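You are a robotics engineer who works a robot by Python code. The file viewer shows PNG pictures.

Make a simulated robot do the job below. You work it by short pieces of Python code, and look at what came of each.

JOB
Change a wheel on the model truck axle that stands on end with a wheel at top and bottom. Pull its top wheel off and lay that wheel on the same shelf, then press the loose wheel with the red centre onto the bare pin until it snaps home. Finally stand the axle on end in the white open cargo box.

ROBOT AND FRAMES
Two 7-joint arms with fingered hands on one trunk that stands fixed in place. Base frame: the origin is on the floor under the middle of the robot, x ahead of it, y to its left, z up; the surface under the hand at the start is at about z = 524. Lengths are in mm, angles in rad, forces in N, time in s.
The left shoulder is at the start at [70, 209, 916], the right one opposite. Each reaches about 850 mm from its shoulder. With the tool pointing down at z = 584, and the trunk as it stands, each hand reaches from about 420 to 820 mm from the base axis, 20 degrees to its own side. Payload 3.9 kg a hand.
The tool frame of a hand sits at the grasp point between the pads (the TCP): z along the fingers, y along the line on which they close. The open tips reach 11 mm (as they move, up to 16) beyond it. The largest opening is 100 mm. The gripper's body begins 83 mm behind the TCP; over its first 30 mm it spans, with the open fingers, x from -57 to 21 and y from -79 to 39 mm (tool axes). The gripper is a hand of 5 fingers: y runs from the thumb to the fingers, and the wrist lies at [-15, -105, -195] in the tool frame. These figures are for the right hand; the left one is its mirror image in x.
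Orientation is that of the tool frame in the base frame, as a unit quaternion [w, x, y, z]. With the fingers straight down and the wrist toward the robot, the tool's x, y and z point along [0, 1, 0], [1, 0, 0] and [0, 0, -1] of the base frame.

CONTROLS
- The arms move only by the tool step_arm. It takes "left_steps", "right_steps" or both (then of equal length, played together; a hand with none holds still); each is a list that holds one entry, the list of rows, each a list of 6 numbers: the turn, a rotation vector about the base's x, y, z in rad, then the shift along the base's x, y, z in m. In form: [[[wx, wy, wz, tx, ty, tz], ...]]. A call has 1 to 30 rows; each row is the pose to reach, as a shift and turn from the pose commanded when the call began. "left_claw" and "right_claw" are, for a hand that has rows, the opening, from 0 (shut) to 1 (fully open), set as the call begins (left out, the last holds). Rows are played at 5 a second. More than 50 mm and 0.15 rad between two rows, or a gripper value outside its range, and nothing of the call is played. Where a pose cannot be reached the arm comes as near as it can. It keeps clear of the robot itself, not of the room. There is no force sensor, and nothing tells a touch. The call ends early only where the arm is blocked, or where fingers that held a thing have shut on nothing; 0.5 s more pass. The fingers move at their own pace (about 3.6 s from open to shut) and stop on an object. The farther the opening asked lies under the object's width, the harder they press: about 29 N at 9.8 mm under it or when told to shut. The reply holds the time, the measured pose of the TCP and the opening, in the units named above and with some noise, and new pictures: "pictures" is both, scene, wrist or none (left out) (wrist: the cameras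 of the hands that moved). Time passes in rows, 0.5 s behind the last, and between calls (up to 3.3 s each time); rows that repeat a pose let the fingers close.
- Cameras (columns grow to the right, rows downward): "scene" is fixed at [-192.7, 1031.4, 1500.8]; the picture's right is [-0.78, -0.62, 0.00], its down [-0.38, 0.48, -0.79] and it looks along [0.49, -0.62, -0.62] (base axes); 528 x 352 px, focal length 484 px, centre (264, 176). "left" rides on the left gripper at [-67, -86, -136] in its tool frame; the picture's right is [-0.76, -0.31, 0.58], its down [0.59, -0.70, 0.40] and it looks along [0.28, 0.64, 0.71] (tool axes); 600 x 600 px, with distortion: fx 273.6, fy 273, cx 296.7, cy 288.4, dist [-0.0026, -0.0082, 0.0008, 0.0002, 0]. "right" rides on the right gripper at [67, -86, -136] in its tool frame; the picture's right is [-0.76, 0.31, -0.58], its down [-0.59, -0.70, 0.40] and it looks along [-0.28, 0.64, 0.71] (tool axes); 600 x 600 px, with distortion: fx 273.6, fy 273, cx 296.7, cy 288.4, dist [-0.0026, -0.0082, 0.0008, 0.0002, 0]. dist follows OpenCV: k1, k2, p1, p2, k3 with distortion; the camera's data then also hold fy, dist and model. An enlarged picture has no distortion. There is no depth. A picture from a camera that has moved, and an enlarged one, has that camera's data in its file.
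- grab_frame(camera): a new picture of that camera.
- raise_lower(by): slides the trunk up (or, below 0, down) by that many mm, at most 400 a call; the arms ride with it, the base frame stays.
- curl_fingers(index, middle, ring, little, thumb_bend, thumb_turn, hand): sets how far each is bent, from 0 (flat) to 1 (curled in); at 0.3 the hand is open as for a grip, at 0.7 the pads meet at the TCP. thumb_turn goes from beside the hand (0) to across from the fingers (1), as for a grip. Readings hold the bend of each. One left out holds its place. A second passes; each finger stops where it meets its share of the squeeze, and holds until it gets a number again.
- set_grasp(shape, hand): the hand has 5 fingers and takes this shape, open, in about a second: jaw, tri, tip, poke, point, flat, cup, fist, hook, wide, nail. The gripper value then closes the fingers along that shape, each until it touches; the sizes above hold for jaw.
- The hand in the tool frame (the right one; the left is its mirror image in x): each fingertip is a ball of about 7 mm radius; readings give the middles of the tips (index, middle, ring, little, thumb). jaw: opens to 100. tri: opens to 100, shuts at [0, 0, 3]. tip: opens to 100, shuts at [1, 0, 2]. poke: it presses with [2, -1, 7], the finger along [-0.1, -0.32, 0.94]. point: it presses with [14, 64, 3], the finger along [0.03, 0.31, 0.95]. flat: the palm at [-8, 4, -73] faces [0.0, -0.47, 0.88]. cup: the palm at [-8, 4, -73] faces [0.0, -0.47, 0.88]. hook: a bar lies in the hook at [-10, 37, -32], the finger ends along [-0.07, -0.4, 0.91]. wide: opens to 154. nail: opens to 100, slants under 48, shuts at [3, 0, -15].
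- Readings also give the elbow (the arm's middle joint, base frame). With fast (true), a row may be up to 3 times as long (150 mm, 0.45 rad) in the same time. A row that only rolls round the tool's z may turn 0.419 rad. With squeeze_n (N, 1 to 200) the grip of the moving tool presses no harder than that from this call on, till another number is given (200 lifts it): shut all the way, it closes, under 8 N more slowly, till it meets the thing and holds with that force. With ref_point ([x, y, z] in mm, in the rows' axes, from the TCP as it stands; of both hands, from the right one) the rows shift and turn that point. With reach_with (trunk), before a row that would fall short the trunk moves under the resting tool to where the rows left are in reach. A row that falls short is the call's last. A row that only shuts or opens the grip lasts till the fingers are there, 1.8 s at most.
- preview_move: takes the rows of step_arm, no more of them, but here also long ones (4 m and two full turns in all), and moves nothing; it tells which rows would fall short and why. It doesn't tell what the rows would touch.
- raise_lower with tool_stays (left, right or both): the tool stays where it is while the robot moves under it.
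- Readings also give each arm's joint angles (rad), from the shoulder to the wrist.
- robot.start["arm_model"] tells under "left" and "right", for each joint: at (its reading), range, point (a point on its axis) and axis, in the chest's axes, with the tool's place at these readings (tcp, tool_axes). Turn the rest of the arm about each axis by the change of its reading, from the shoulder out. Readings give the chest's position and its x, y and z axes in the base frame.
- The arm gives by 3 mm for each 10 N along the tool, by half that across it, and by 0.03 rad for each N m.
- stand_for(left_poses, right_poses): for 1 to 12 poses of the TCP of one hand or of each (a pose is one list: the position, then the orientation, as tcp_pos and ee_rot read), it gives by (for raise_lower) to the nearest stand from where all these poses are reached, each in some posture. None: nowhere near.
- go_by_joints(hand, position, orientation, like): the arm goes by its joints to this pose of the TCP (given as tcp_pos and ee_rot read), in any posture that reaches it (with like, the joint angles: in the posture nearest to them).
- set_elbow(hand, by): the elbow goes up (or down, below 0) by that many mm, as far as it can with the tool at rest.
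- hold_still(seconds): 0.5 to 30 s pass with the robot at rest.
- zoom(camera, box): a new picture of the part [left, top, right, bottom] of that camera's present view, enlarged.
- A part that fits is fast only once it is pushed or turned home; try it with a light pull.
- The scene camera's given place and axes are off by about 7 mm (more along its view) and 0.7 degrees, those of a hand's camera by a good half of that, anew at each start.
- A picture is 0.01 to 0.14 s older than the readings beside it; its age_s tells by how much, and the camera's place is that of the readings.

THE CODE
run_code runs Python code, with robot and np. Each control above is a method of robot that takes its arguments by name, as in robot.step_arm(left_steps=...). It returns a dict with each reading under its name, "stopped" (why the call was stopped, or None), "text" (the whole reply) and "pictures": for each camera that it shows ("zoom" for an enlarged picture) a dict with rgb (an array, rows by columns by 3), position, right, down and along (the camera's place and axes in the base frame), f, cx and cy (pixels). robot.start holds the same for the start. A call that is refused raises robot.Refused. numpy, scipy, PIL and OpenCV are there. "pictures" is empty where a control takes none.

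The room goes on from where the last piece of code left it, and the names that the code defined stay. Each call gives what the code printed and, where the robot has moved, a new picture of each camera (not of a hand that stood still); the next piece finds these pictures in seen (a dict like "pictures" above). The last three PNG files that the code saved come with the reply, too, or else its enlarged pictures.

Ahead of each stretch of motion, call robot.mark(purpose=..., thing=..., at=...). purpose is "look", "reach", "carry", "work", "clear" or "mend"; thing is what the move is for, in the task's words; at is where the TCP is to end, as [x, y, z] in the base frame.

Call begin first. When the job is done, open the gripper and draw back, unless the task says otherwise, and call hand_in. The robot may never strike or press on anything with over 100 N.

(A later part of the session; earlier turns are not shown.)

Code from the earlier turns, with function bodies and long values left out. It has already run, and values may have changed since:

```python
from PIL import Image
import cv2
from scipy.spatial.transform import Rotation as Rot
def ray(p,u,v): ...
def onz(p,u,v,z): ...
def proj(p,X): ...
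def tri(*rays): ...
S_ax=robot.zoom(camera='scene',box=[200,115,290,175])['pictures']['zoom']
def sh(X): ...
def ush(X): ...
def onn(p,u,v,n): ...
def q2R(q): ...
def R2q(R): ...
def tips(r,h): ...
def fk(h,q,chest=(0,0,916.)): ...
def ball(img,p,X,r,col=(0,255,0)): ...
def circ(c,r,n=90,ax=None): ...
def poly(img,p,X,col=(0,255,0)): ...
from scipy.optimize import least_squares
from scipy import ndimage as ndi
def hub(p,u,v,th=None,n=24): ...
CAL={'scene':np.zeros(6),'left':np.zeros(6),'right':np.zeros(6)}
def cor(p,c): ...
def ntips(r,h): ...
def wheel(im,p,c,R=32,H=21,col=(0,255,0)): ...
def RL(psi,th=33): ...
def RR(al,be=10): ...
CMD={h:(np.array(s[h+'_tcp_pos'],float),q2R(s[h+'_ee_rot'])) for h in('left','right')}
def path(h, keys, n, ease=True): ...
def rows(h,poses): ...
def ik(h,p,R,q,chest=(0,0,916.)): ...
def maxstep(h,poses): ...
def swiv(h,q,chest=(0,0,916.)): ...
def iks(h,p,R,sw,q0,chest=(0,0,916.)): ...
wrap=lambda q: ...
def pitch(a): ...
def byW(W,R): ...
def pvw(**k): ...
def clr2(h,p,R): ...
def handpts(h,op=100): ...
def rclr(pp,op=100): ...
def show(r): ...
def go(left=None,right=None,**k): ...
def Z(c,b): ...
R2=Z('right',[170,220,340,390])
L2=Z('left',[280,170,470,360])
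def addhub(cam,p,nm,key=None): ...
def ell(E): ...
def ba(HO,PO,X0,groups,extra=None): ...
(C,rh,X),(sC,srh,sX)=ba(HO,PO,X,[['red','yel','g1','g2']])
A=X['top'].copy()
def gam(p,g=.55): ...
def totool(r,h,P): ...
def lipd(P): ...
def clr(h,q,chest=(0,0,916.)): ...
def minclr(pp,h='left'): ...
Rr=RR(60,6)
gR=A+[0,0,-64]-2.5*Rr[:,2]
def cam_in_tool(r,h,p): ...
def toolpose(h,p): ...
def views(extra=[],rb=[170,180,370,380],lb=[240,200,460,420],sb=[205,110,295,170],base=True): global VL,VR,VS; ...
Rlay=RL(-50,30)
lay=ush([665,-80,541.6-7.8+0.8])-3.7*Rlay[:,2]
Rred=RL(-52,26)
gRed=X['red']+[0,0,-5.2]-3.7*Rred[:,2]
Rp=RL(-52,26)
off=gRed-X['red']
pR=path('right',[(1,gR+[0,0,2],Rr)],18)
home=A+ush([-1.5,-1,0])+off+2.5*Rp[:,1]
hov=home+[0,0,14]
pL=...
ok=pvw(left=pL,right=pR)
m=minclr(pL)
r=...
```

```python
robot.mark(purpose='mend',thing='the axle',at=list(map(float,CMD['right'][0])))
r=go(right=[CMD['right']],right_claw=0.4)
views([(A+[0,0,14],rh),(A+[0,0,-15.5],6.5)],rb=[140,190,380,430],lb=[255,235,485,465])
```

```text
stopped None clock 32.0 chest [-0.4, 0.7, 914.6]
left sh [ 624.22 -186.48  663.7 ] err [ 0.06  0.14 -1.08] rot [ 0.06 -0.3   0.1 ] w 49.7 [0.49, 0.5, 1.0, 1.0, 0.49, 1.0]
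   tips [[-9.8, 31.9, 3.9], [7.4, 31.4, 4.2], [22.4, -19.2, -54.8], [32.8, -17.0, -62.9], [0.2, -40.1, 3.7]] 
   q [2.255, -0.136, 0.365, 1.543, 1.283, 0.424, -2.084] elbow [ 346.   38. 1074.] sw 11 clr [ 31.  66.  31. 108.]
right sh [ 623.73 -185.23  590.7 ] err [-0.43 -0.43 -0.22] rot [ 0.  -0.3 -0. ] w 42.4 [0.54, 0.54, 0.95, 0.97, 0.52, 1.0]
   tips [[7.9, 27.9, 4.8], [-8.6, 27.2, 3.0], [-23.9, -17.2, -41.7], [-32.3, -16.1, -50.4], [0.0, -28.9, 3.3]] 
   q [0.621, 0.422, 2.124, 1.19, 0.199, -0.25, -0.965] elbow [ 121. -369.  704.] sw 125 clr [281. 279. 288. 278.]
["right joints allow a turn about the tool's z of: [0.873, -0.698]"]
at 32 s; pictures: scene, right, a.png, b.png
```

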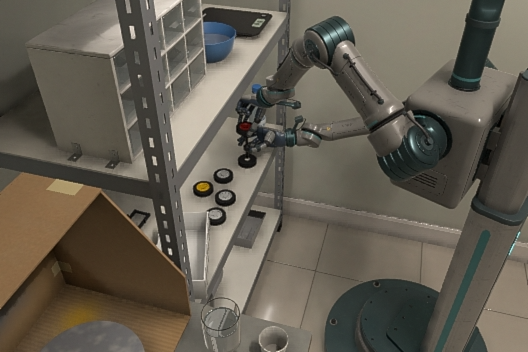

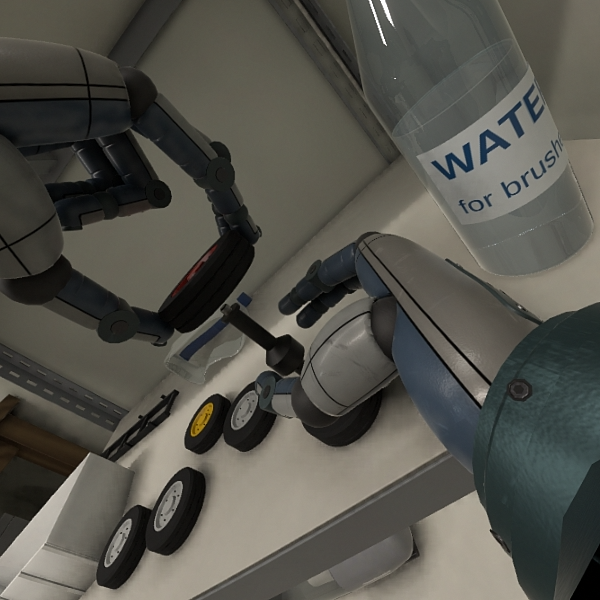

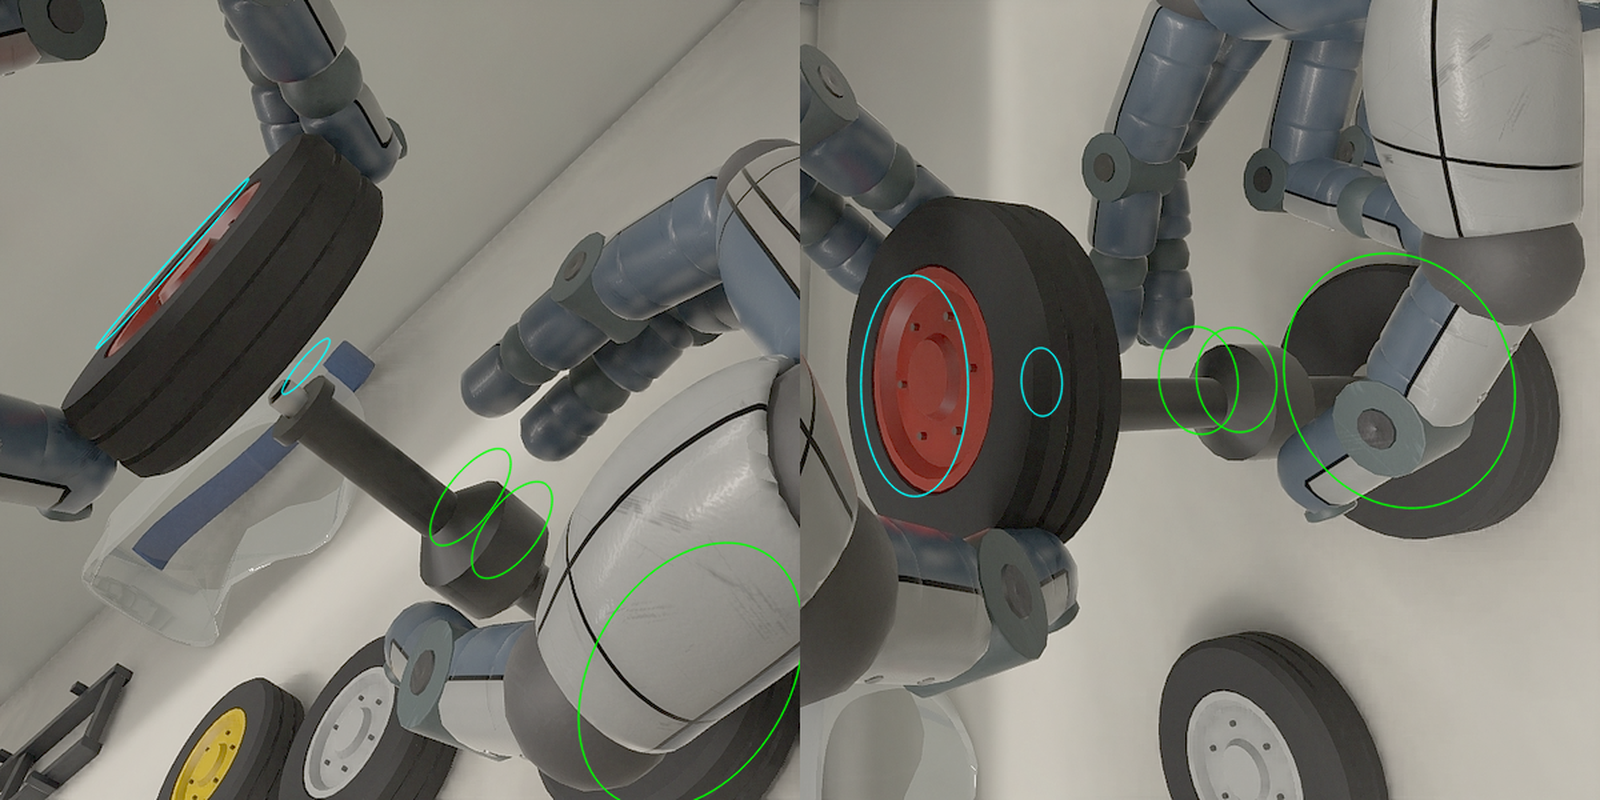

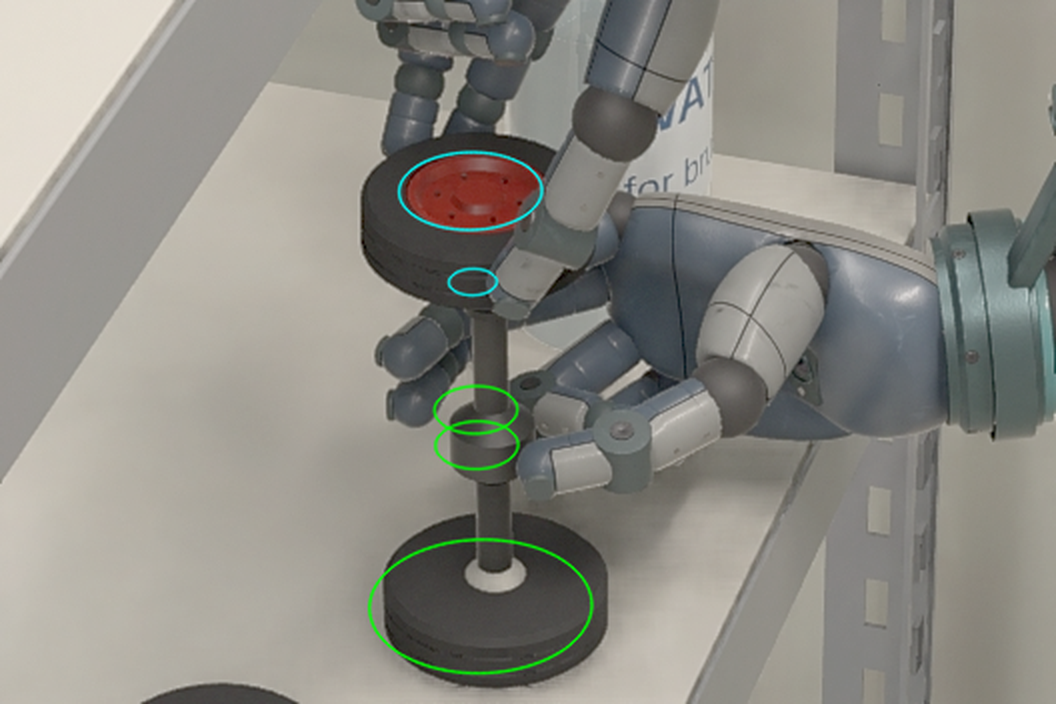

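```python
PROF=dict(R=31.7,rf=28.5,H=18.0,c=2.0,zc=-17.0,rc=6.8)
def parts(W,aW,Ax,aA,P):
    wh=lambda c,a:np.vstack([circ(c-a*d,rr,49,a) for d,rr in[(0,P['rf']),(P['c'],P['R']),(P['H']-P['c'],P['R']),(P['H'],P['rf'])]])
    b=lambda l:np.vstack([circ(Ax+aA*d,rr,37,aA) for d,rr in l])
    return {'wheel':wh(W,aW),'rim':circ(W,rh,49,aW),'bot':wh(Ax-111.05*aA,aA),'shaft':b([(-21,4.65),(-106,4.65)]),'diff':b([(-52,4.65),(-58.3,11.5),(-70.5,11.5),(-77,4.65)]),'collar':b([(P['zc'],P['rc']),(P['zc']-2.5,P['rc'])])}
def edges(p,q,pts,name,win):
    uv=proj(q,pts).astype(np.float32);H=cv2.convexHull(uv)[:,0,:].astype(float);c=H.mean(0)
    H=np.vstack([H,H[:1]]);L=np.r_[0,np.cumsum(np.linalg.norm(np.diff(H,axis=0),axis=1))]
    rgb=p['rgb'].astype(float);g=rgb[...,0] if name=='rim' else rgb.mean(2)
    out=[];ss=np.arange(-win-4,win+4.01,.25)
    for l in np.arange(0.1,L[-1],5):
        i=np.searchsorted(L,l)-1;d=(H[i+1]-H[i])/(L[i+1]-L[i]);e=H[i]+d*(l-L[i]);n=np.array([d[1],-d[0]]);n*=np.sign(n@(e-c))
        v=np.mean([ndi.map_coordinates(g,(e+k*d+ss[:,None]*n-.5)[:,::-1].T,order=1,cval=np.nan) for k in(-1,0,1)],0)
        if np.isnan(v).any(): continue
        gr=(v[8:]-v[:-8])*(-1 if name=='rim' else 1);gr[:12]=0;gr[-12:]=0;j=np.argmax(gr)+4
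        if gr.max()<=0: continue
        vi,vo=v[j-10],v[j+10]
        if name=='rim':
            if not(vi>vo+18 and vo<45): continue
        elif not(vi<48 and vo>vi+30): continue
        seg=v[j-10:j+11];s_=ss[j-10]+np.trapezoid((vo-seg)/(vo-vi),dx=.25)
        out.append(np.r_[e+s_*n,n])
    return np.array(out).reshape(-1,4)
def fit(V,W0,A0,tilt=False,prof=False,same=False,wins=(2.5,1.5,.8,.6),use=None,save='a.png'):
    pk=list(PROF);x=np.r_[W0,0,0,A0,0,0,np.zeros(6*len(V)),[PROF[k] for k in pk]];x0=x.copy()
    nv=lambda a:np.r_[a/100,1]/np.linalg.norm(np.r_[a/100,1])
    def model(x): return parts(x[:3],nv(x[3:5]),x[5:8],nv(x[8:10]),dict(zip(pk,x[-len(pk):]))),[cor(p,CAL[c]+x[10+6*i:16+6*i]) for i,(c,p) in enumerate(V)]
    for w in wins:
        M,Q=model(x);sc=[q['f']/((x[:3]-q['position'])@q['along']) for q in Q]
        E=[{k:edges(p,q,M[k],k,max(w*s_,2)) for k in M if not(k=='collar' and (c!='right' or same)) and not(k=='rim' and c=='right' and not same) and (use is None or k in use)} for (c,p),q,s_ in zip(V,Q,sc)]
        def res(x):
            M,Q=model(x);o=[]
            for e,q,s_ in zip(E,Q,sc):
                for k,a in e.items():
                    if len(a):
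                        uv=proj(q,M[k]);H=uv[cv2.convexHull(uv.astype(np.float32),returnPoints=False)[:,0]];D=np.roll(H,-1,0)-H;ln=np.linalg.norm(D,axis=1);H=H[ln>1e-3];D=D[ln>1e-3]/ln[ln>1e-3,None]
                        n=np.c_[D[:,1],-D[:,0]];n*=np.sign(((H-H.mean(0))*n).sum(1))[:,None]
                        d=(a[:,:2]@n.T-(H*n).sum(1)).max(1)/s_/.25
                        o.append(np.sign(d)*np.sqrt(np.log1p(d*d))*.7)
            for i,(c,p) in enumerate(V): o.append(x[10+6*i:16+6*i]/([.2,.2,.2,.1,.1,.1] if c=='scene' else [1,1,1,2.5,2.5,2.5]))
            o.append(x[8:10]/(20 if tilt else .01));o.append([(x[7]-A[2])/(20 if tilt else .1)]);o.append((x[-len(pk):]-x0[-len(pk):])/([1]*6 if prof else [.01]*4+[1,.3]))
            return np.concatenate(o)
        sol=least_squares(res,x,max_nfev=15);x=sol.x
    sd=np.sqrt(np.diag(np.linalg.inv(sol.jac.T@sol.jac)));M,Q=model(x);ims=[]
    for (c,p),q,e in zip(V,Q,E):
        im=gam(p)
        for k in e:
            cv2.polylines(im,[np.round((cv2.convexHull(proj(q,M[k]).astype(np.float32))-.5)*16).astype(np.int32)],True,(0,255,0),1,cv2.LINE_AA,4)
            for a in e[k]: cv2.circle(im,(int(a[0]),int(a[1])),1,(255,0,255),-1)
        ims.append(cv2.resize(im[:,90:442] if c=='scene' else im,(660,660)))
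    Image.fromarray(np.hstack(ims)).save(save)
    W,aW,Ax,aA=x[:3],nv(x[3:5]),x[5:8],nv(x[8:10])
    print('wheel',sh(W),'tilt deg',np.degrees(sh(aW)[:2]),'axle',sh(Ax),np.degrees(sh(aA)[:2]),'\n hole-pin',sh((W-18*aW)-(Ax-18*aA)),'sd',sd[:10],'\n cams',x[10:-6],'prof',x[-6:])
    return W,aW,Ax,aA,dict(zip(pk,x[-6:]))
o=fit([('right',R2),('left',L2),('scene',S_ax)],A,A,prof=True,same=True,wins=(1.2,.7),save='b.png');PROF.update(o[4])
o=fit([('right',VR),('left',VL),('scene',VS)],A+ush([-2,-1,12.5]),A+ush([-7.5,3,0]))
```

```text
wheel [ 625.2  -182.21  653.01] tilt deg [-0.19 -0.07] axle [ 625.25 -182.13  652.64] [-0. -0.] 
 hole-pin [ 0.01 -0.05  0.37] sd [0.33 0.34 0.13 0.19 0.18 0.32 0.34 0.1  0.01 0.01] 
 cams [-1.32 -0.44  0.26 -1.74  1.63 -1.47 -0.82  0.06  0.72 -0.04  4.66 -0.12
  0.07 -0.01  0.    0.01  0.02  0.01] prof [ 31.92  30.3   17.39   1.7  -17.     6.8 ]
wheel [ 622.86 -184.12  664.99] tilt deg [-1.95 -0.18] axle [ 618.6  -178.59  652.67] [ 0. -0.] 
 hole-pin [ 4.87 -5.48 12.34] sd [0.33 0.34 0.14 0.22 0.22 0.32 0.34 0.1  0.01 0.01] 
 cams [-1.26  0.08  2.38  0.44 -0.5  -0.84 -0.62  0.19  2.33  0.04  0.01  0.32
  0.19  0.02  0.01 -0.    0.07  0.01] prof [ 31.93  30.3   17.39   1.7  -17.67   6.83]
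at 32 s; pictures: b.png, a.png
```

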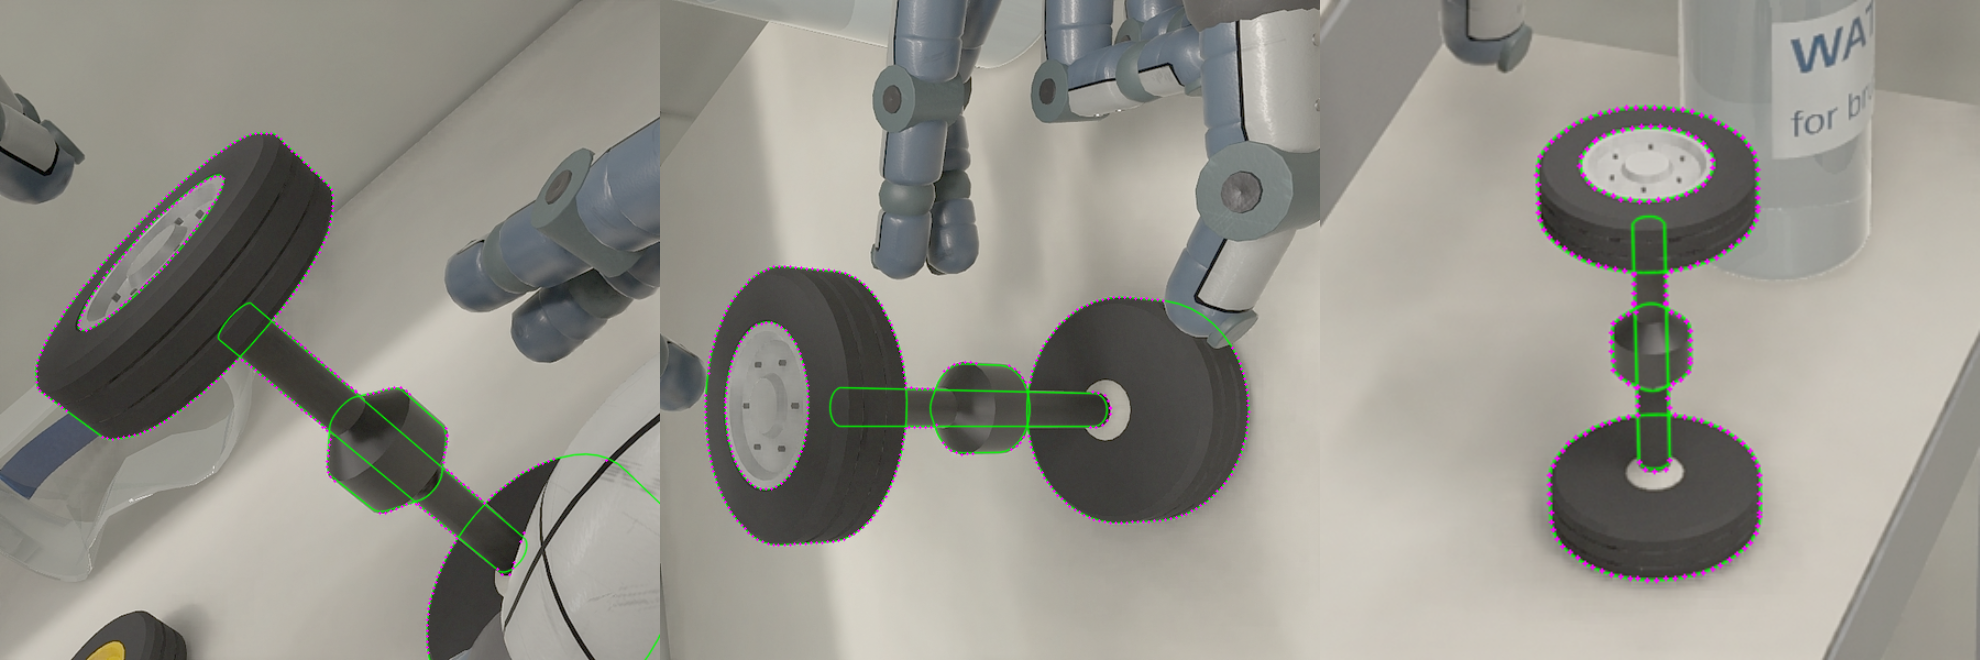

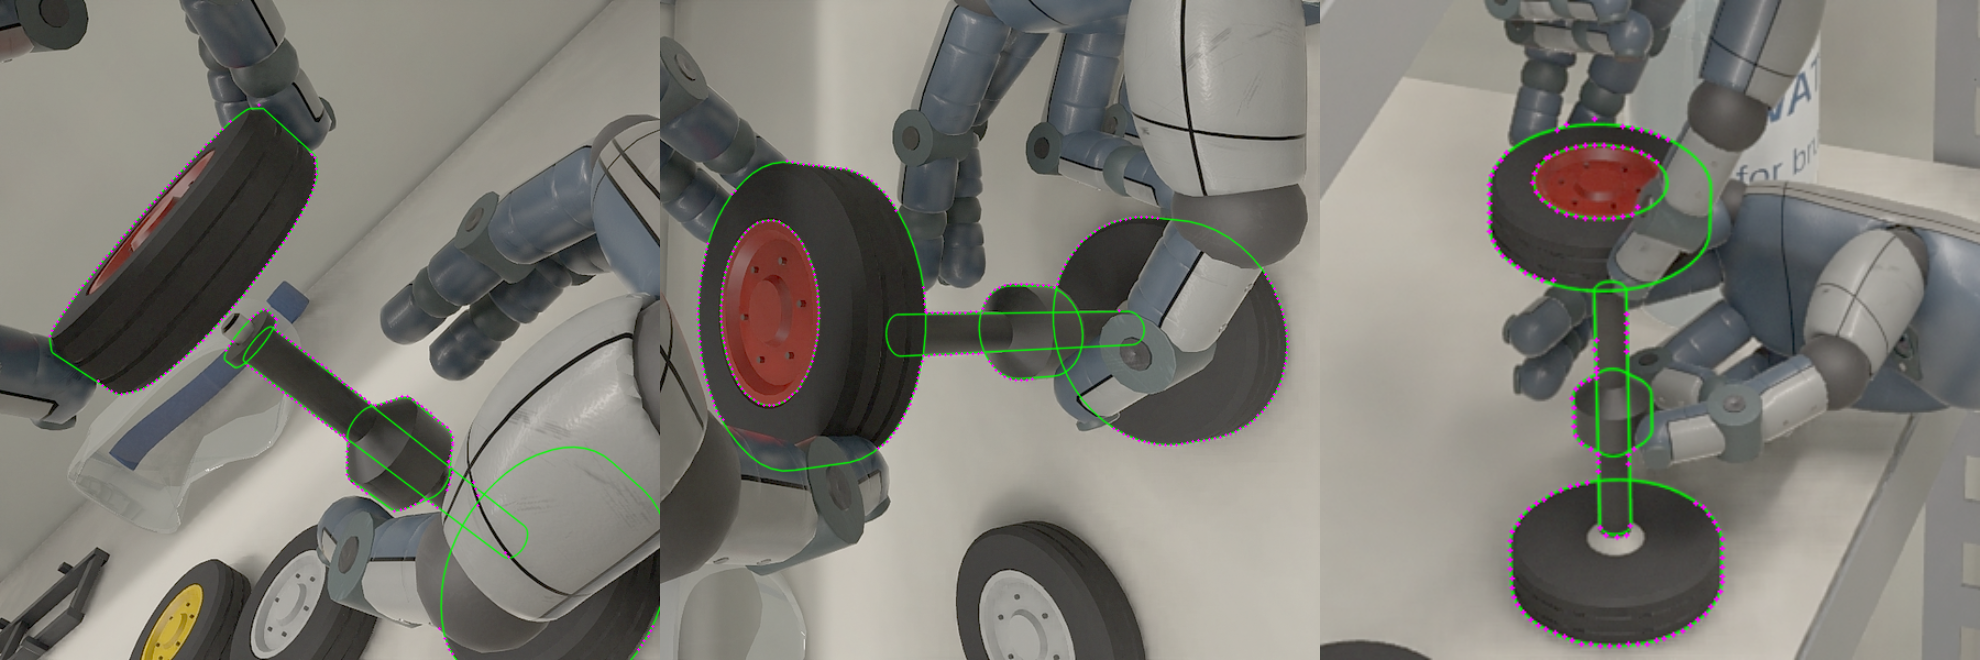

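```python
def align(o,gap,level=True):
    W,aW,Ax,aA=o[:4];hole=W-18*aW;pin=Ax-18*aA
    dR=Rot.from_rotvec(np.cross(aW,aA) if level else np.zeros(3)).as_matrix();p,R=CMD['left']
    return pin+gap*aA+dR@(p-hole),dR@R
A2=o[2].copy()
tp,tR=align(o,8.3)
gR2=A2+[0,0,-64.4]-2.5*Rr[:,2]+0.5*Rr[:,1]
pL=path('left',[(1,tp,tR)],4);pR=path('right',[(1,gR2,Rr)],4)
ok=pvw(left=pL,right=pR);m=minclr(pL);print(ok,m)
if ok==['every row is in reach'] and m.min()>15:
    robot.mark(purpose='carry',thing='the loose wheel with the red centre',at=list(map(float,tp)))
    r=go(left=pL,right=pR)
    VR=Z('right',[140,190,380,430]);VL=Z('left',[255,235,485,465]);VS=Z('scene',[205,110,295,170])
    o=fit([('right',VR),('left',VL),('scene',VS)],A2+[0,0,8.3],A2)
```

```text
['every row is in reach'] [ 29.  63.  27. 107.]
stopped None clock 33.2 chest [-0.5, 0.7, 914.6]
left sh [ 620.54 -181.17  659.3 ] err [ 0.65 -0.08 -1.42] rot [ 0.02 -0.04  0.14] w 49.6 [0.49, 0.5, 1.0, 1.0, 0.49, 0.99]
   tips [[-8.2, 33.9, 4.4], [8.6, 33.0, 3.8], [22.4, -19.2, -54.8], [32.8, -17.0, -62.9], [-1.9, -38.6, 3.9]] 
   q [2.255, -0.108, 0.37, 1.555, 1.342, 0.408, -2.143] elbow [ 347.   53. 1073.] sw 13 clr [ 31.  67.  27. 112.]
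right sh [ 618.42 -180.28  589.2 ] err [0.62 0.71 0.67] rot [ 0.  -0.3 -0. ] w 41.4 [0.54, 0.54, 0.94, 0.96, 0.54, 1.0]
   tips [[9.0, 27.1, 3.8], [-8.6, 27.2, 3.0], [-24.7, -16.9, -40.8], [-33.8, -16.2, -49.0], [0.0, -28.2, 2.7]] 
   q [0.592, 0.428, 2.142, 1.222, 0.192, -0.236, -0.986] elbow [ 115. -367.  698.] sw 126 clr [285. 282. 293. 279.]
["left joints allow a turn about the tool's z of: [0.0, -0.698]", "right joints allow a turn about the tool's z of: [0.873, -0.698]"]
wheel [ 618.65 -179.61  660.66] tilt deg [-0.02  1.02] axle [ 618.74 -178.75  652.66] [-0.  0.] 
 hole-pin [-0.08 -1.19  8.  ] sd [0.33 0.34 0.14 0.22 0.22 0.32 0.34 0.1  0.01 0.01] 
 cams [-0.8  -0.13  2.17  0.02 -0.25  0.49  1.35  1.    1.57 -1.48  1.97  0.78
  0.13 -0.07 -0.01  0.03  0.05  0.  ] prof [ 31.92  30.3   17.39   1.7  -17.72   6.85]
at 33 s; pictures: scene, right, left, a.png
```

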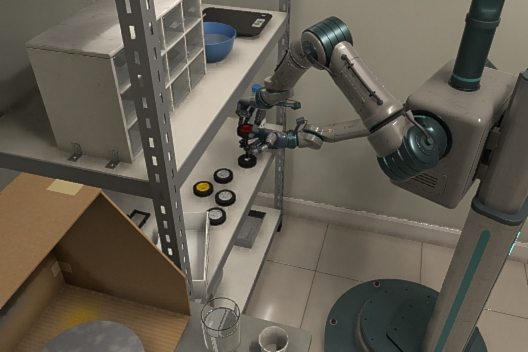

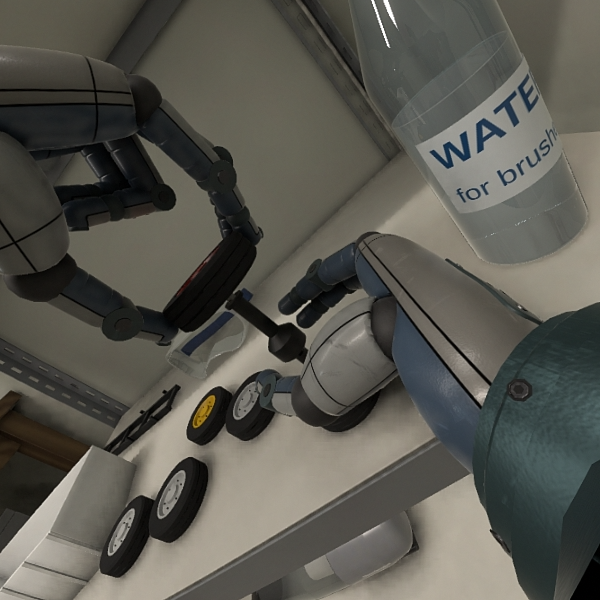

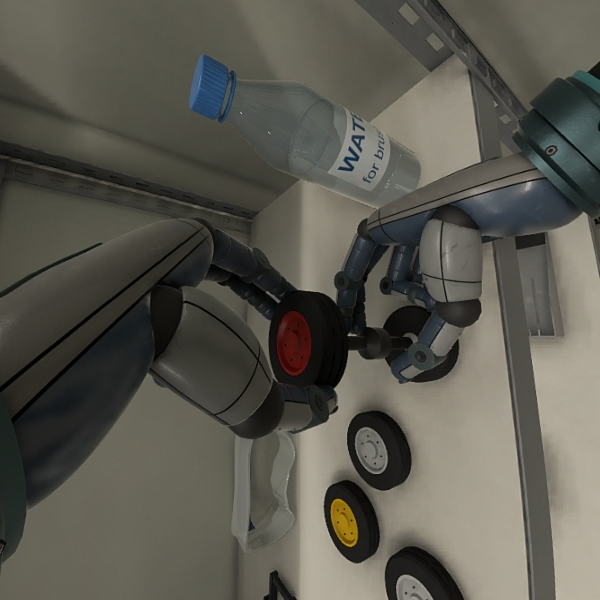

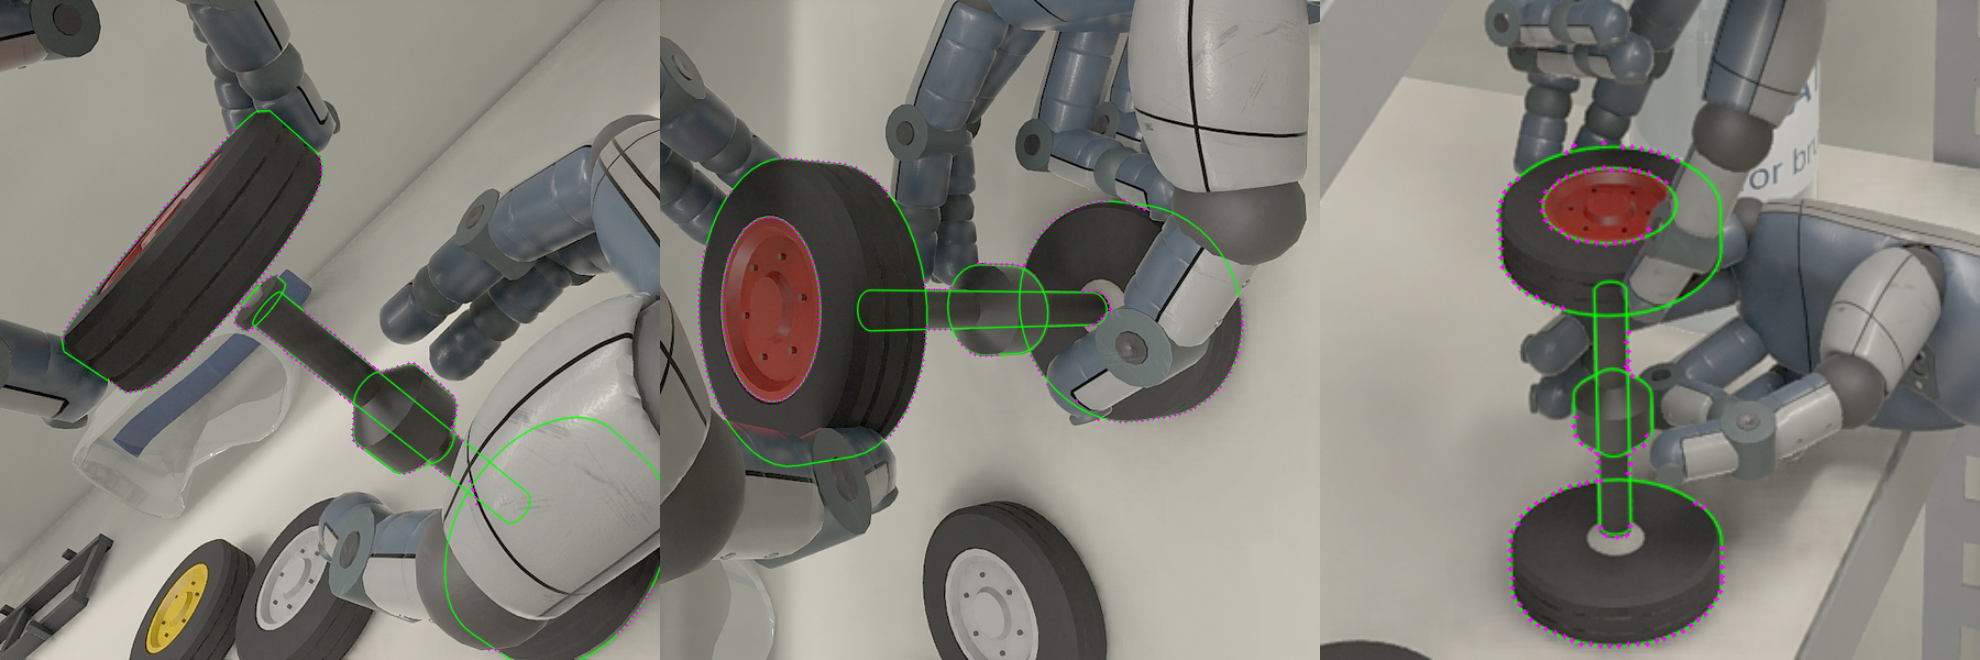

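```python
tp,tR=align(o,7.2)
pL=[(tp,tR),(tp-[0,0,.8],tR),(tp-[0,0,2],tR),(tp-[0,0,3.5],tR),(tp-[0,0,5.2],tR)]
robot.mark(purpose='work',thing='the loose wheel with the red centre',at=list(map(float,pL[-1][0])))
r=go(left=pL)
def look(gap,tilt=True):
    global VR,VL,VS
    VR=Z('right',[140,190,380,430]);VL=Z('left',[255,235,485,465]);VS=Z('scene',[205,110,295,170])
    return fit([('right',VR),('left',VL),('scene',VS)],A2+[0,0,gap],A2,tilt=tilt)
o=look(3.5)
```

```text
stopped None clock 34.5 chest [-0.9, 0.7, 914.7]
left sh [ 621.03 -179.86  654.3 ] err [ 1.04  0.36 -0.39] rot [-0.22  0.29  0.12] w 49.9 [0.49, 0.49, 1.0, 1.0, 0.49, 1.0]
   tips [[-8.2, 33.9, 4.4], [8.6, 33.0, 3.8], [22.4, -19.2, -54.8], [32.8, -17.0, -62.9], [0.6, -37.5, 4.1]] 
   q [2.241, -0.113, 0.368, 1.543, 1.361, 0.414, -2.171] elbow [ 348.   45. 1069.] sw 13 clr [ 35.  71.  29. 117.]
right sh [ 617.   -180.93  589.2 ] err [-0.79  0.07  0.67] rot [ 0.  -0.3 -0. ] w 41.4 [0.54, 0.54, 0.94, 0.96, 0.54, 1.0]
   tips [[9.0, 27.1, 3.8], [-8.6, 27.2, 3.0], [-24.7, -16.9, -40.8], [-33.8, -16.2, -49.0], [0.0, -28.2, 2.7]] 
   q [0.592, 0.428, 2.142, 1.22, 0.192, -0.237, -0.986] elbow [ 115. -369.  702.] sw 126 clr [286. 282. 293. 280.]
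["left joints allow a turn about the tool's z of: [0.0, -0.698]"]
wheel [ 620.31 -178.01  657.43] tilt deg [ 1.75 -0.09] axle [ 618.68 -178.81  652.65] [-0.05  0.02] 
 hole-pin [1.06 0.84 4.79] sd [0.44 0.48 0.44 0.24 0.23 0.46 0.5  0.48 0.19 0.2 ] 
 cams [-0.71  0.26  1.85  1.26 -1.36 -1.03  0.76  1.43  1.87 -1.96  2.18  1.06
  0.14 -0.1  -0.01  0.04  0.05  0.  ] prof [ 31.92  30.3   17.39   1.7  -17.74   6.76]
at 34 s; pictures: scene, left, a.png
```

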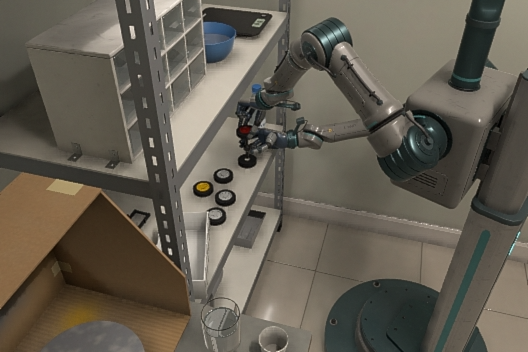

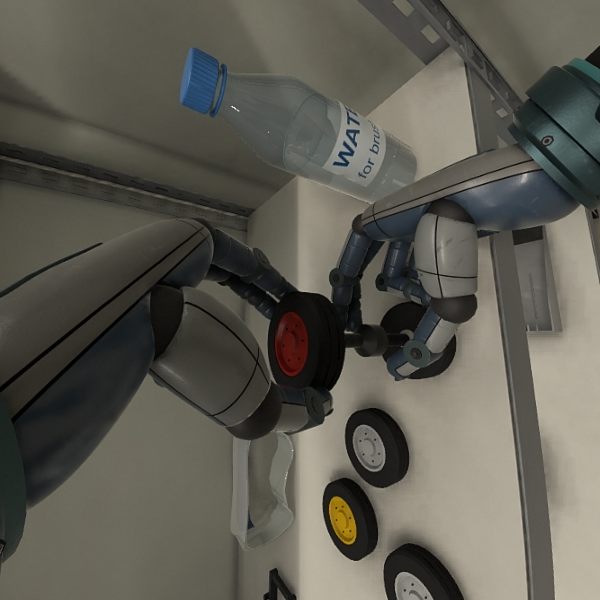

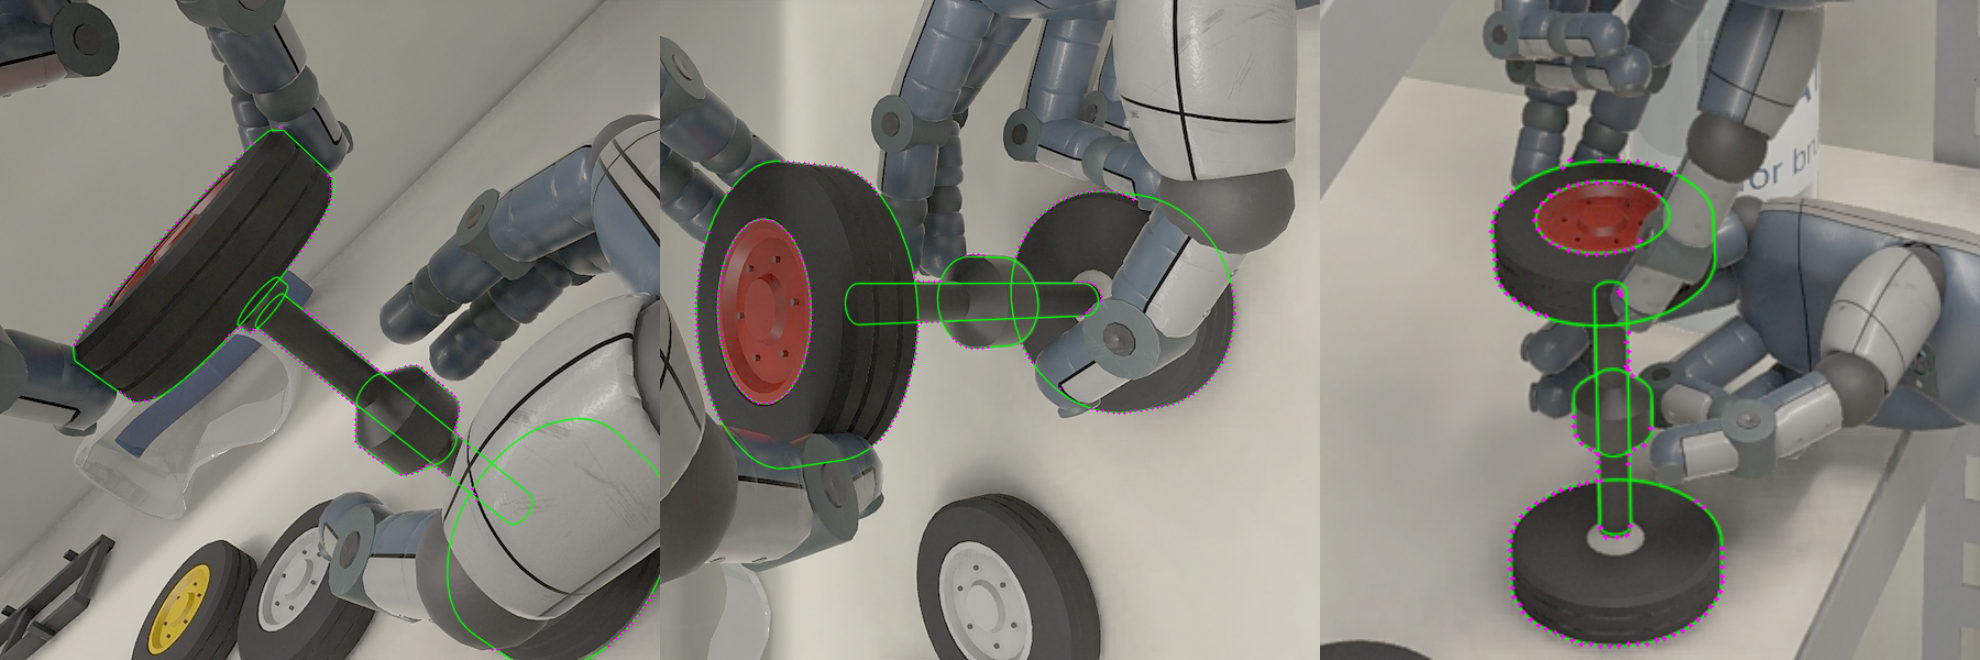

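```python
p,R=CMD['left'];d=ush([-1.1,-0.85,0])
pL=[(p+[0,0,3.2]+.2*d,R),(p+[0,0,3.6]+d,R),(p+[0,0,3]+d,R),(p+[0,0,1.7]+d,R),(p+[0,0,.4]+d,R)]
r=go(left=pL);o=look(3.8)
```

```text
stopped None clock 35.8 chest [-0.4, 0.7, 914.6]
left sh [ 619.59 -181.14  653.8 ] err [ 0.71 -0.07 -1.29] rot [-0.11  0.31  0.14] w 49.9 [0.49, 0.49, 1.0, 1.0, 0.49, 1.0]
   tips [[-8.2, 33.9, 4.4], [8.6, 33.0, 3.8], [22.4, -19.2, -54.8], [32.8, -17.0, -62.9], [0.6, -37.5, 4.1]] 
   q [2.241, -0.117, 0.37, 1.545, 1.361, 0.417, -2.168] elbow [ 346.   46. 1069.] sw 13 clr [ 37.  72.  30. 118.]
right sh [ 617.25 -181.12  588.7 ] err [-0.54 -0.13  0.17] rot [ 0.  -0.3 -0. ] w 41.4 [0.54, 0.54, 0.94, 0.96, 0.54, 1.0]
   tips [[9.0, 27.1, 3.8], [-8.6, 27.2, 3.0], [-24.7, -16.9, -40.8], [-33.8, -16.2, -49.0], [0.0, -28.2, 2.7]] 
   q [0.592, 0.428, 2.142, 1.222, 0.192, -0.237, -0.986] elbow [ 115. -369.  696.] sw 126 clr [285. 282. 292. 279.]
["left joints allow a turn about the tool's z of: [0.0, -0.698]"]
wheel [ 618.64 -179.    656.36] tilt deg [ 1.08 -0.77] axle [ 618.44 -178.46  652.95] [-0.06 -0.02] 
 hole-pin [-0.16 -0.3   3.41] sd [0.45 0.48 0.44 0.25 0.23 0.46 0.5  0.49 0.19 0.21] 
 cams [-1.27  0.22  1.3   0.53 -1.47 -0.46 -0.88  0.95  2.28 -2.41  1.17  2.7
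  0.16 -0.03  0.02  0.02  0.06  0.01] prof [ 31.93  30.3   17.39   1.7  -17.55   6.83]
at 36 s; pictures: scene, a.png
```

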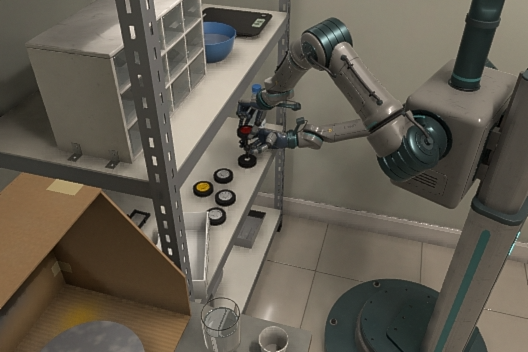

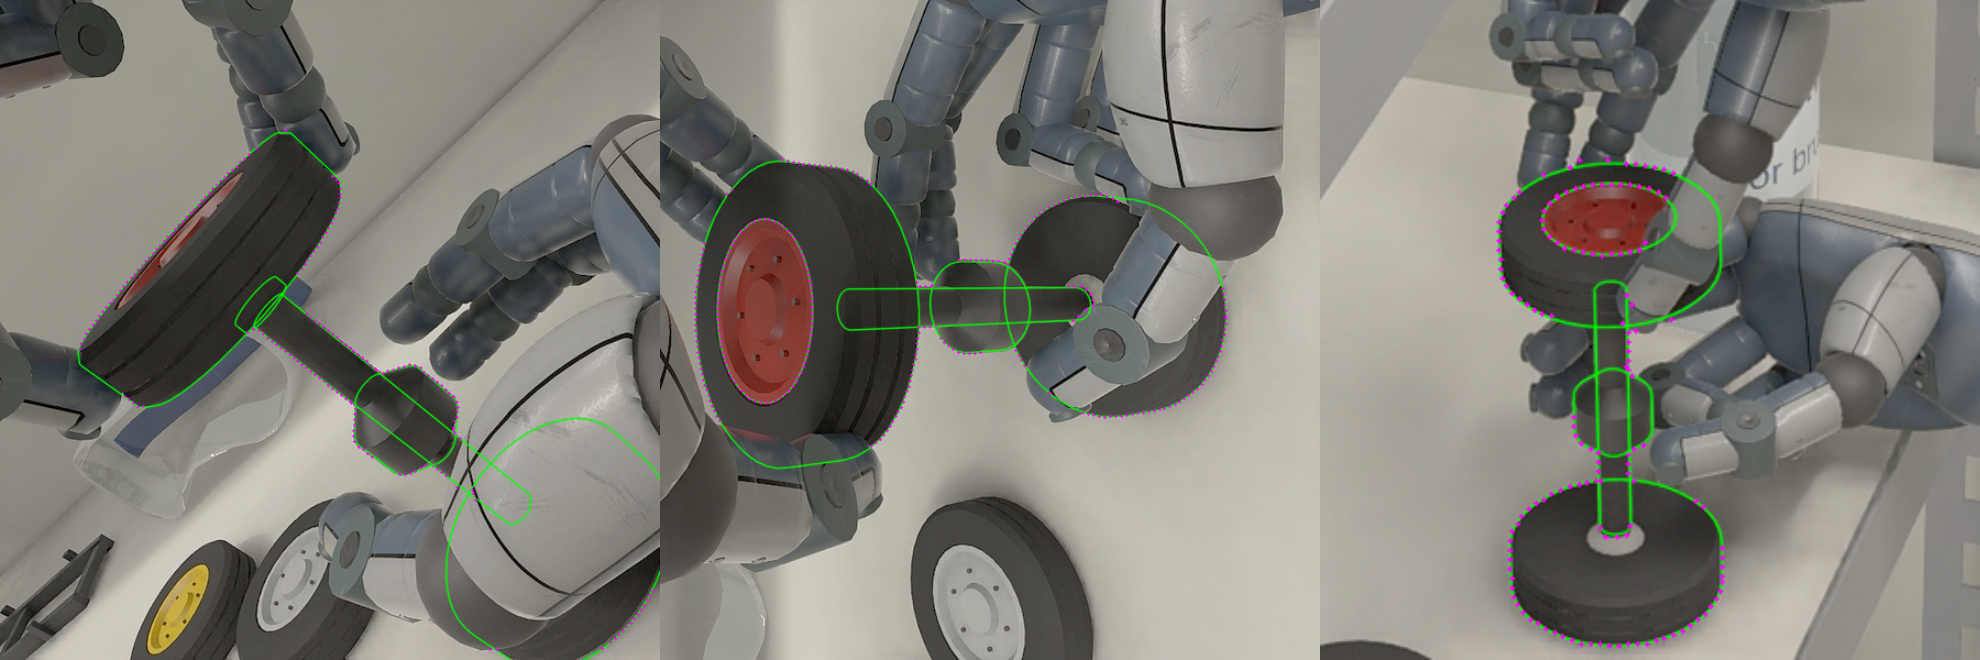

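```python
p,R=CMD['left'];pin_in=p.copy()
pL=[(p-[0,0,d],R) for d in(1.5,3,4.5,6,7.5,9)]
robot.mark(purpose='work',thing='the loose wheel with the red centre',at=list(map(float,pL[-1][0])))
r=go(left=pL);o=look(1.5)
```

```text
stopped None clock 37.1 chest [-0.6, -0.2, 916.3]
left sh [ 621.06 -182.64  649.5 ] err [ 2.18 -1.57  3.41] rot [-0.23 -0.41  0.07] w 49.8 [0.49, 0.49, 1.0, 1.0, 0.49, 1.0]
   tips [[-8.2, 33.9, 4.4], [10.0, 33.2, 3.6], [22.4, -19.2, -54.8], [32.8, -17.0, -62.9], [0.6, -37.5, 4.1]] 
   q [2.231, -0.126, 0.363, 1.539, 1.321, 0.415, -2.124] elbow [ 348.   43. 1066.] sw 12 clr [ 38.  75.  32. 120.]
right sh [ 616.69 -180.91  589.5 ] err [-1.11  0.08  0.97] rot [-0.07 -0.33  0.06] w 41.4 [0.54, 0.54, 0.94, 0.96, 0.54, 1.0]
   tips [[9.0, 27.1, 3.8], [-8.6, 27.2, 3.0], [-24.7, -16.9, -40.8], [-33.8, -16.2, -49.0], [0.0, -28.2, 2.7]] 
   q [0.592, 0.426, 2.142, 1.22, 0.192, -0.237, -0.986] elbow [ 115. -369.  696.] sw 126 clr [284. 280. 291. 278.]
["left joints allow a turn about the tool's z of: [0.0, -0.698]"]
wheel [ 619.29 -179.14  653.27] tilt deg [-0.   -0.41] axle [ 619.33 -179.19  653.07] [ 0.32 -0.36] 
 hole-pin [0.06 0.07 0.2 ] sd [0.45 0.48 0.44 0.24 0.23 0.47 0.51 0.49 0.2  0.22] 
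 cams [-1.14  0.09  1.98  0.19 -1.05  0.26 -0.31  0.4   1.05 -0.97  2.87  0.68
  0.13 -0.03  0.01  0.01  0.05  0.01] prof [ 31.93  30.3   17.39   1.7  -17.     6.8 ]
at 37 s; pictures: scene, left, a.png
```

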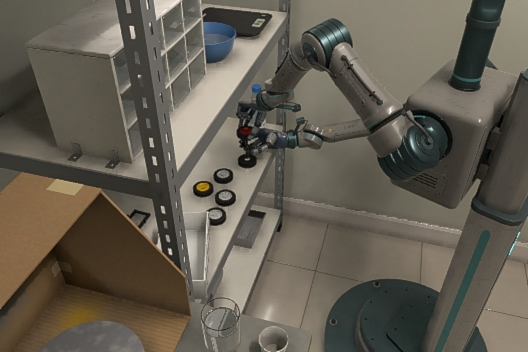

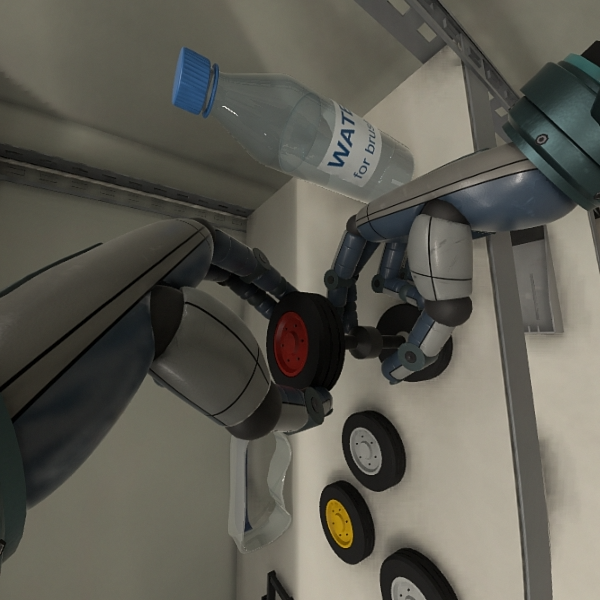

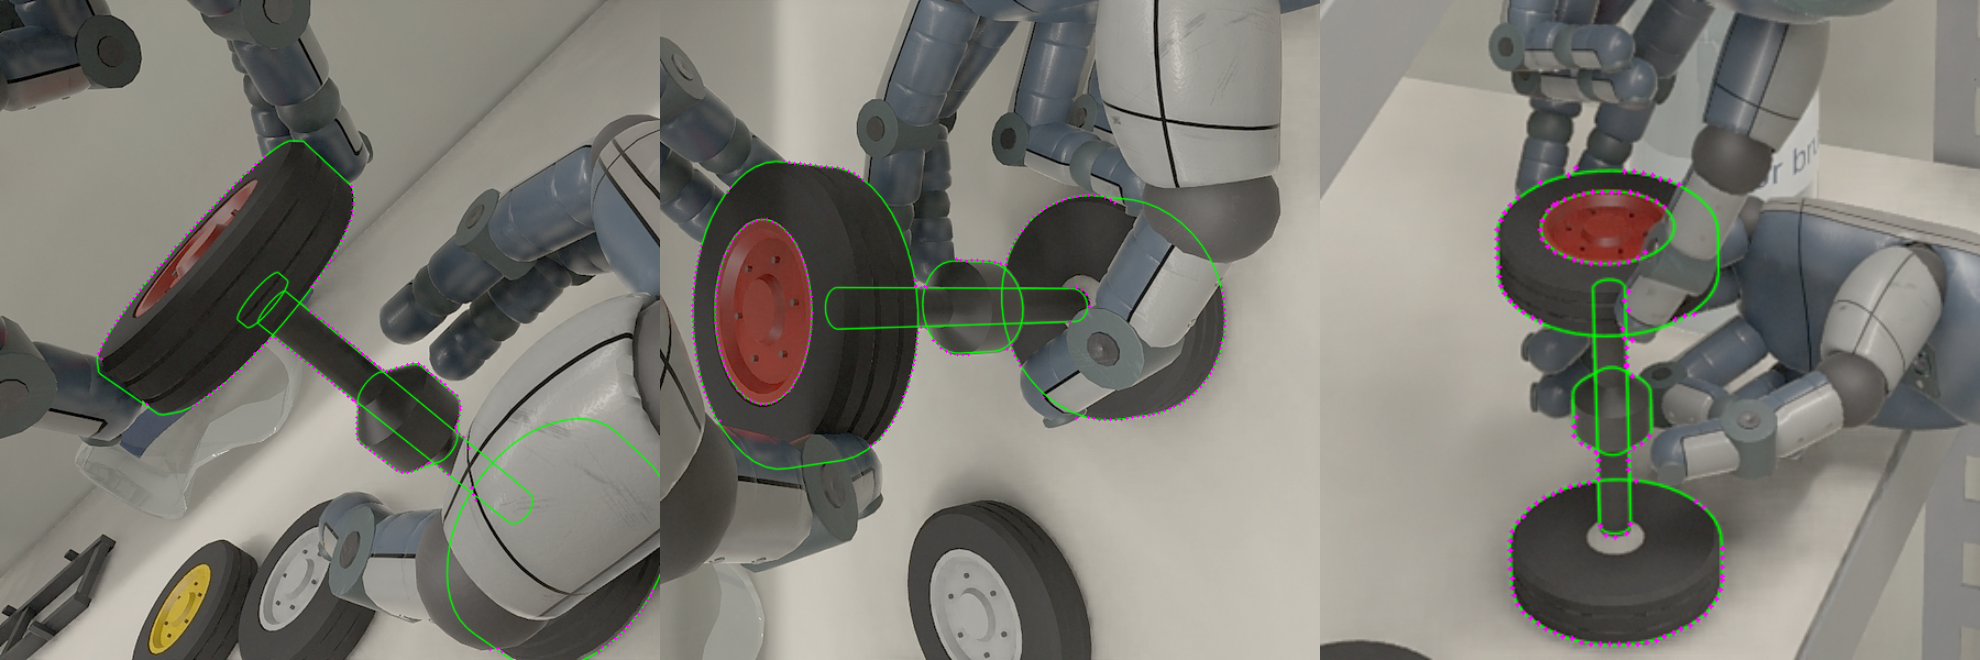

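```python
neutral=pin_in+[0,0,-2.4];Rw=CMD['left'][1]
robot.mark(purpose='work',thing='the axle',at=list(map(float,CMD['right'][0])))
r=go(right=[CMD['right']],right_claw=0,squeeze_n=4)
robot.mark(purpose='work',thing='the loose wheel with the red centre',at=list(map(float,neutral+[0,0,2.8])))
r=go(left=[(neutral+[0,0,d],Rw) for d in(-3,0,1.5,2.8)]);o=look(1.)
```

```text
stopped None clock 39.8 chest [-0.8, -0.2, 916.2]
left sh [ 621.08 -182.87  649.4 ] err [ 2.2  -1.79  3.31] rot [-0.23 -0.41  0.07] w 49.8 [0.49, 0.49, 1.0, 1.0, 0.49, 1.0]
   tips [[-8.2, 33.9, 4.4], [10.0, 33.2, 3.6], [22.4, -19.2, -54.8], [32.8, -17.0, -62.9], [0.4, -37.6, 4.0]] 
   q [2.229, -0.127, 0.363, 1.538, 1.319, 0.415, -2.122] elbow [ 348.   43. 1066.] sw 12 clr [ 39.  76.  33. 121.]
right sh [ 617.41 -180.97  589.4 ] err [-0.38  0.02  0.87] rot [ 0.11 -0.35  0.11] w 19.9 [0.62, 0.6, 0.98, 1.0, 0.63, 1.0]
   tips [[9.3, 15.4, 3.9], [-8.9, 19.7, 4.3], [-22.9, -18.6, -47.8], [-31.7, -17.4, -54.9], [0.2, -16.2, 3.3]] 
   q [0.595, 0.424, 2.142, 1.213, 0.194, -0.243, -0.984] elbow [ 113. -368.  702.] sw 126 clr [284. 280. 291. 278.]
["right joints allow a turn about the tool's z of: [0.873, -0.698]"]
stopped None clock 40.9 chest [-0.7, -0.2, 915.1]
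left sh [ 619.99 -180.65  650.9 ] err [ 1.1   0.43 -4.59] rot [-0.05  0.09  0.02] w 49.9 [0.49, 0.49, 1.0, 1.0, 0.49, 0.99]
   tips [[-8.2, 33.9, 4.4], [8.1, 32.9, 3.6], [22.4, -19.2, -54.8], [32.8, -17.0, -62.9], [0.2, -38.4, 4.4]] 
   q [2.236, -0.12, 0.368, 1.541, 1.351, 0.417, -2.159] elbow [ 349.   44. 1070.] sw 13 clr [ 38.  74.  31. 119.]
right sh [ 617.38 -180.21  590.3 ] err [-0.42  0.78  1.77] rot [ 0.04 -0.37  0.18] w 19.3 [0.64, 0.61, 0.99, 1.0, 0.64, 1.0]
   tips [[8.7, 15.1, 4.3], [-8.8, 19.8, 4.1], [-22.9, -18.2, -50.1], [-31.8, -17.2, -57.6], [0.2, -16.2, 3.3]] 
   q [0.595, 0.426, 2.14, 1.218, 0.194, -0.241, -0.983] elbow [ 114. -366.  698.] sw 126 clr [285. 281. 292. 279.]
["left joints allow a turn about the tool's z of: [0.0, -0.698]"]
wheel [ 618.73 -179.63  653.02] tilt deg [-0.62 -0.65] axle [ 618.75 -179.29  652.97] [-0.19 -0.36] 
 hole-pin [ 0.11 -0.25  0.05] sd [0.45 0.49 0.45 0.24 0.24 0.48 0.52 0.5  0.2  0.22] 
 cams [-1.1  -0.15  1.27 -0.47  0.08 -0.21  0.69  1.43  2.35 -0.37  1.82 -1.14
  0.14 -0.08 -0.01  0.03  0.05  0.01] prof [ 31.93  30.3   17.39   1.7  -17.     6.8 ]
at 41 s; pictures: scene, right, a.png
```

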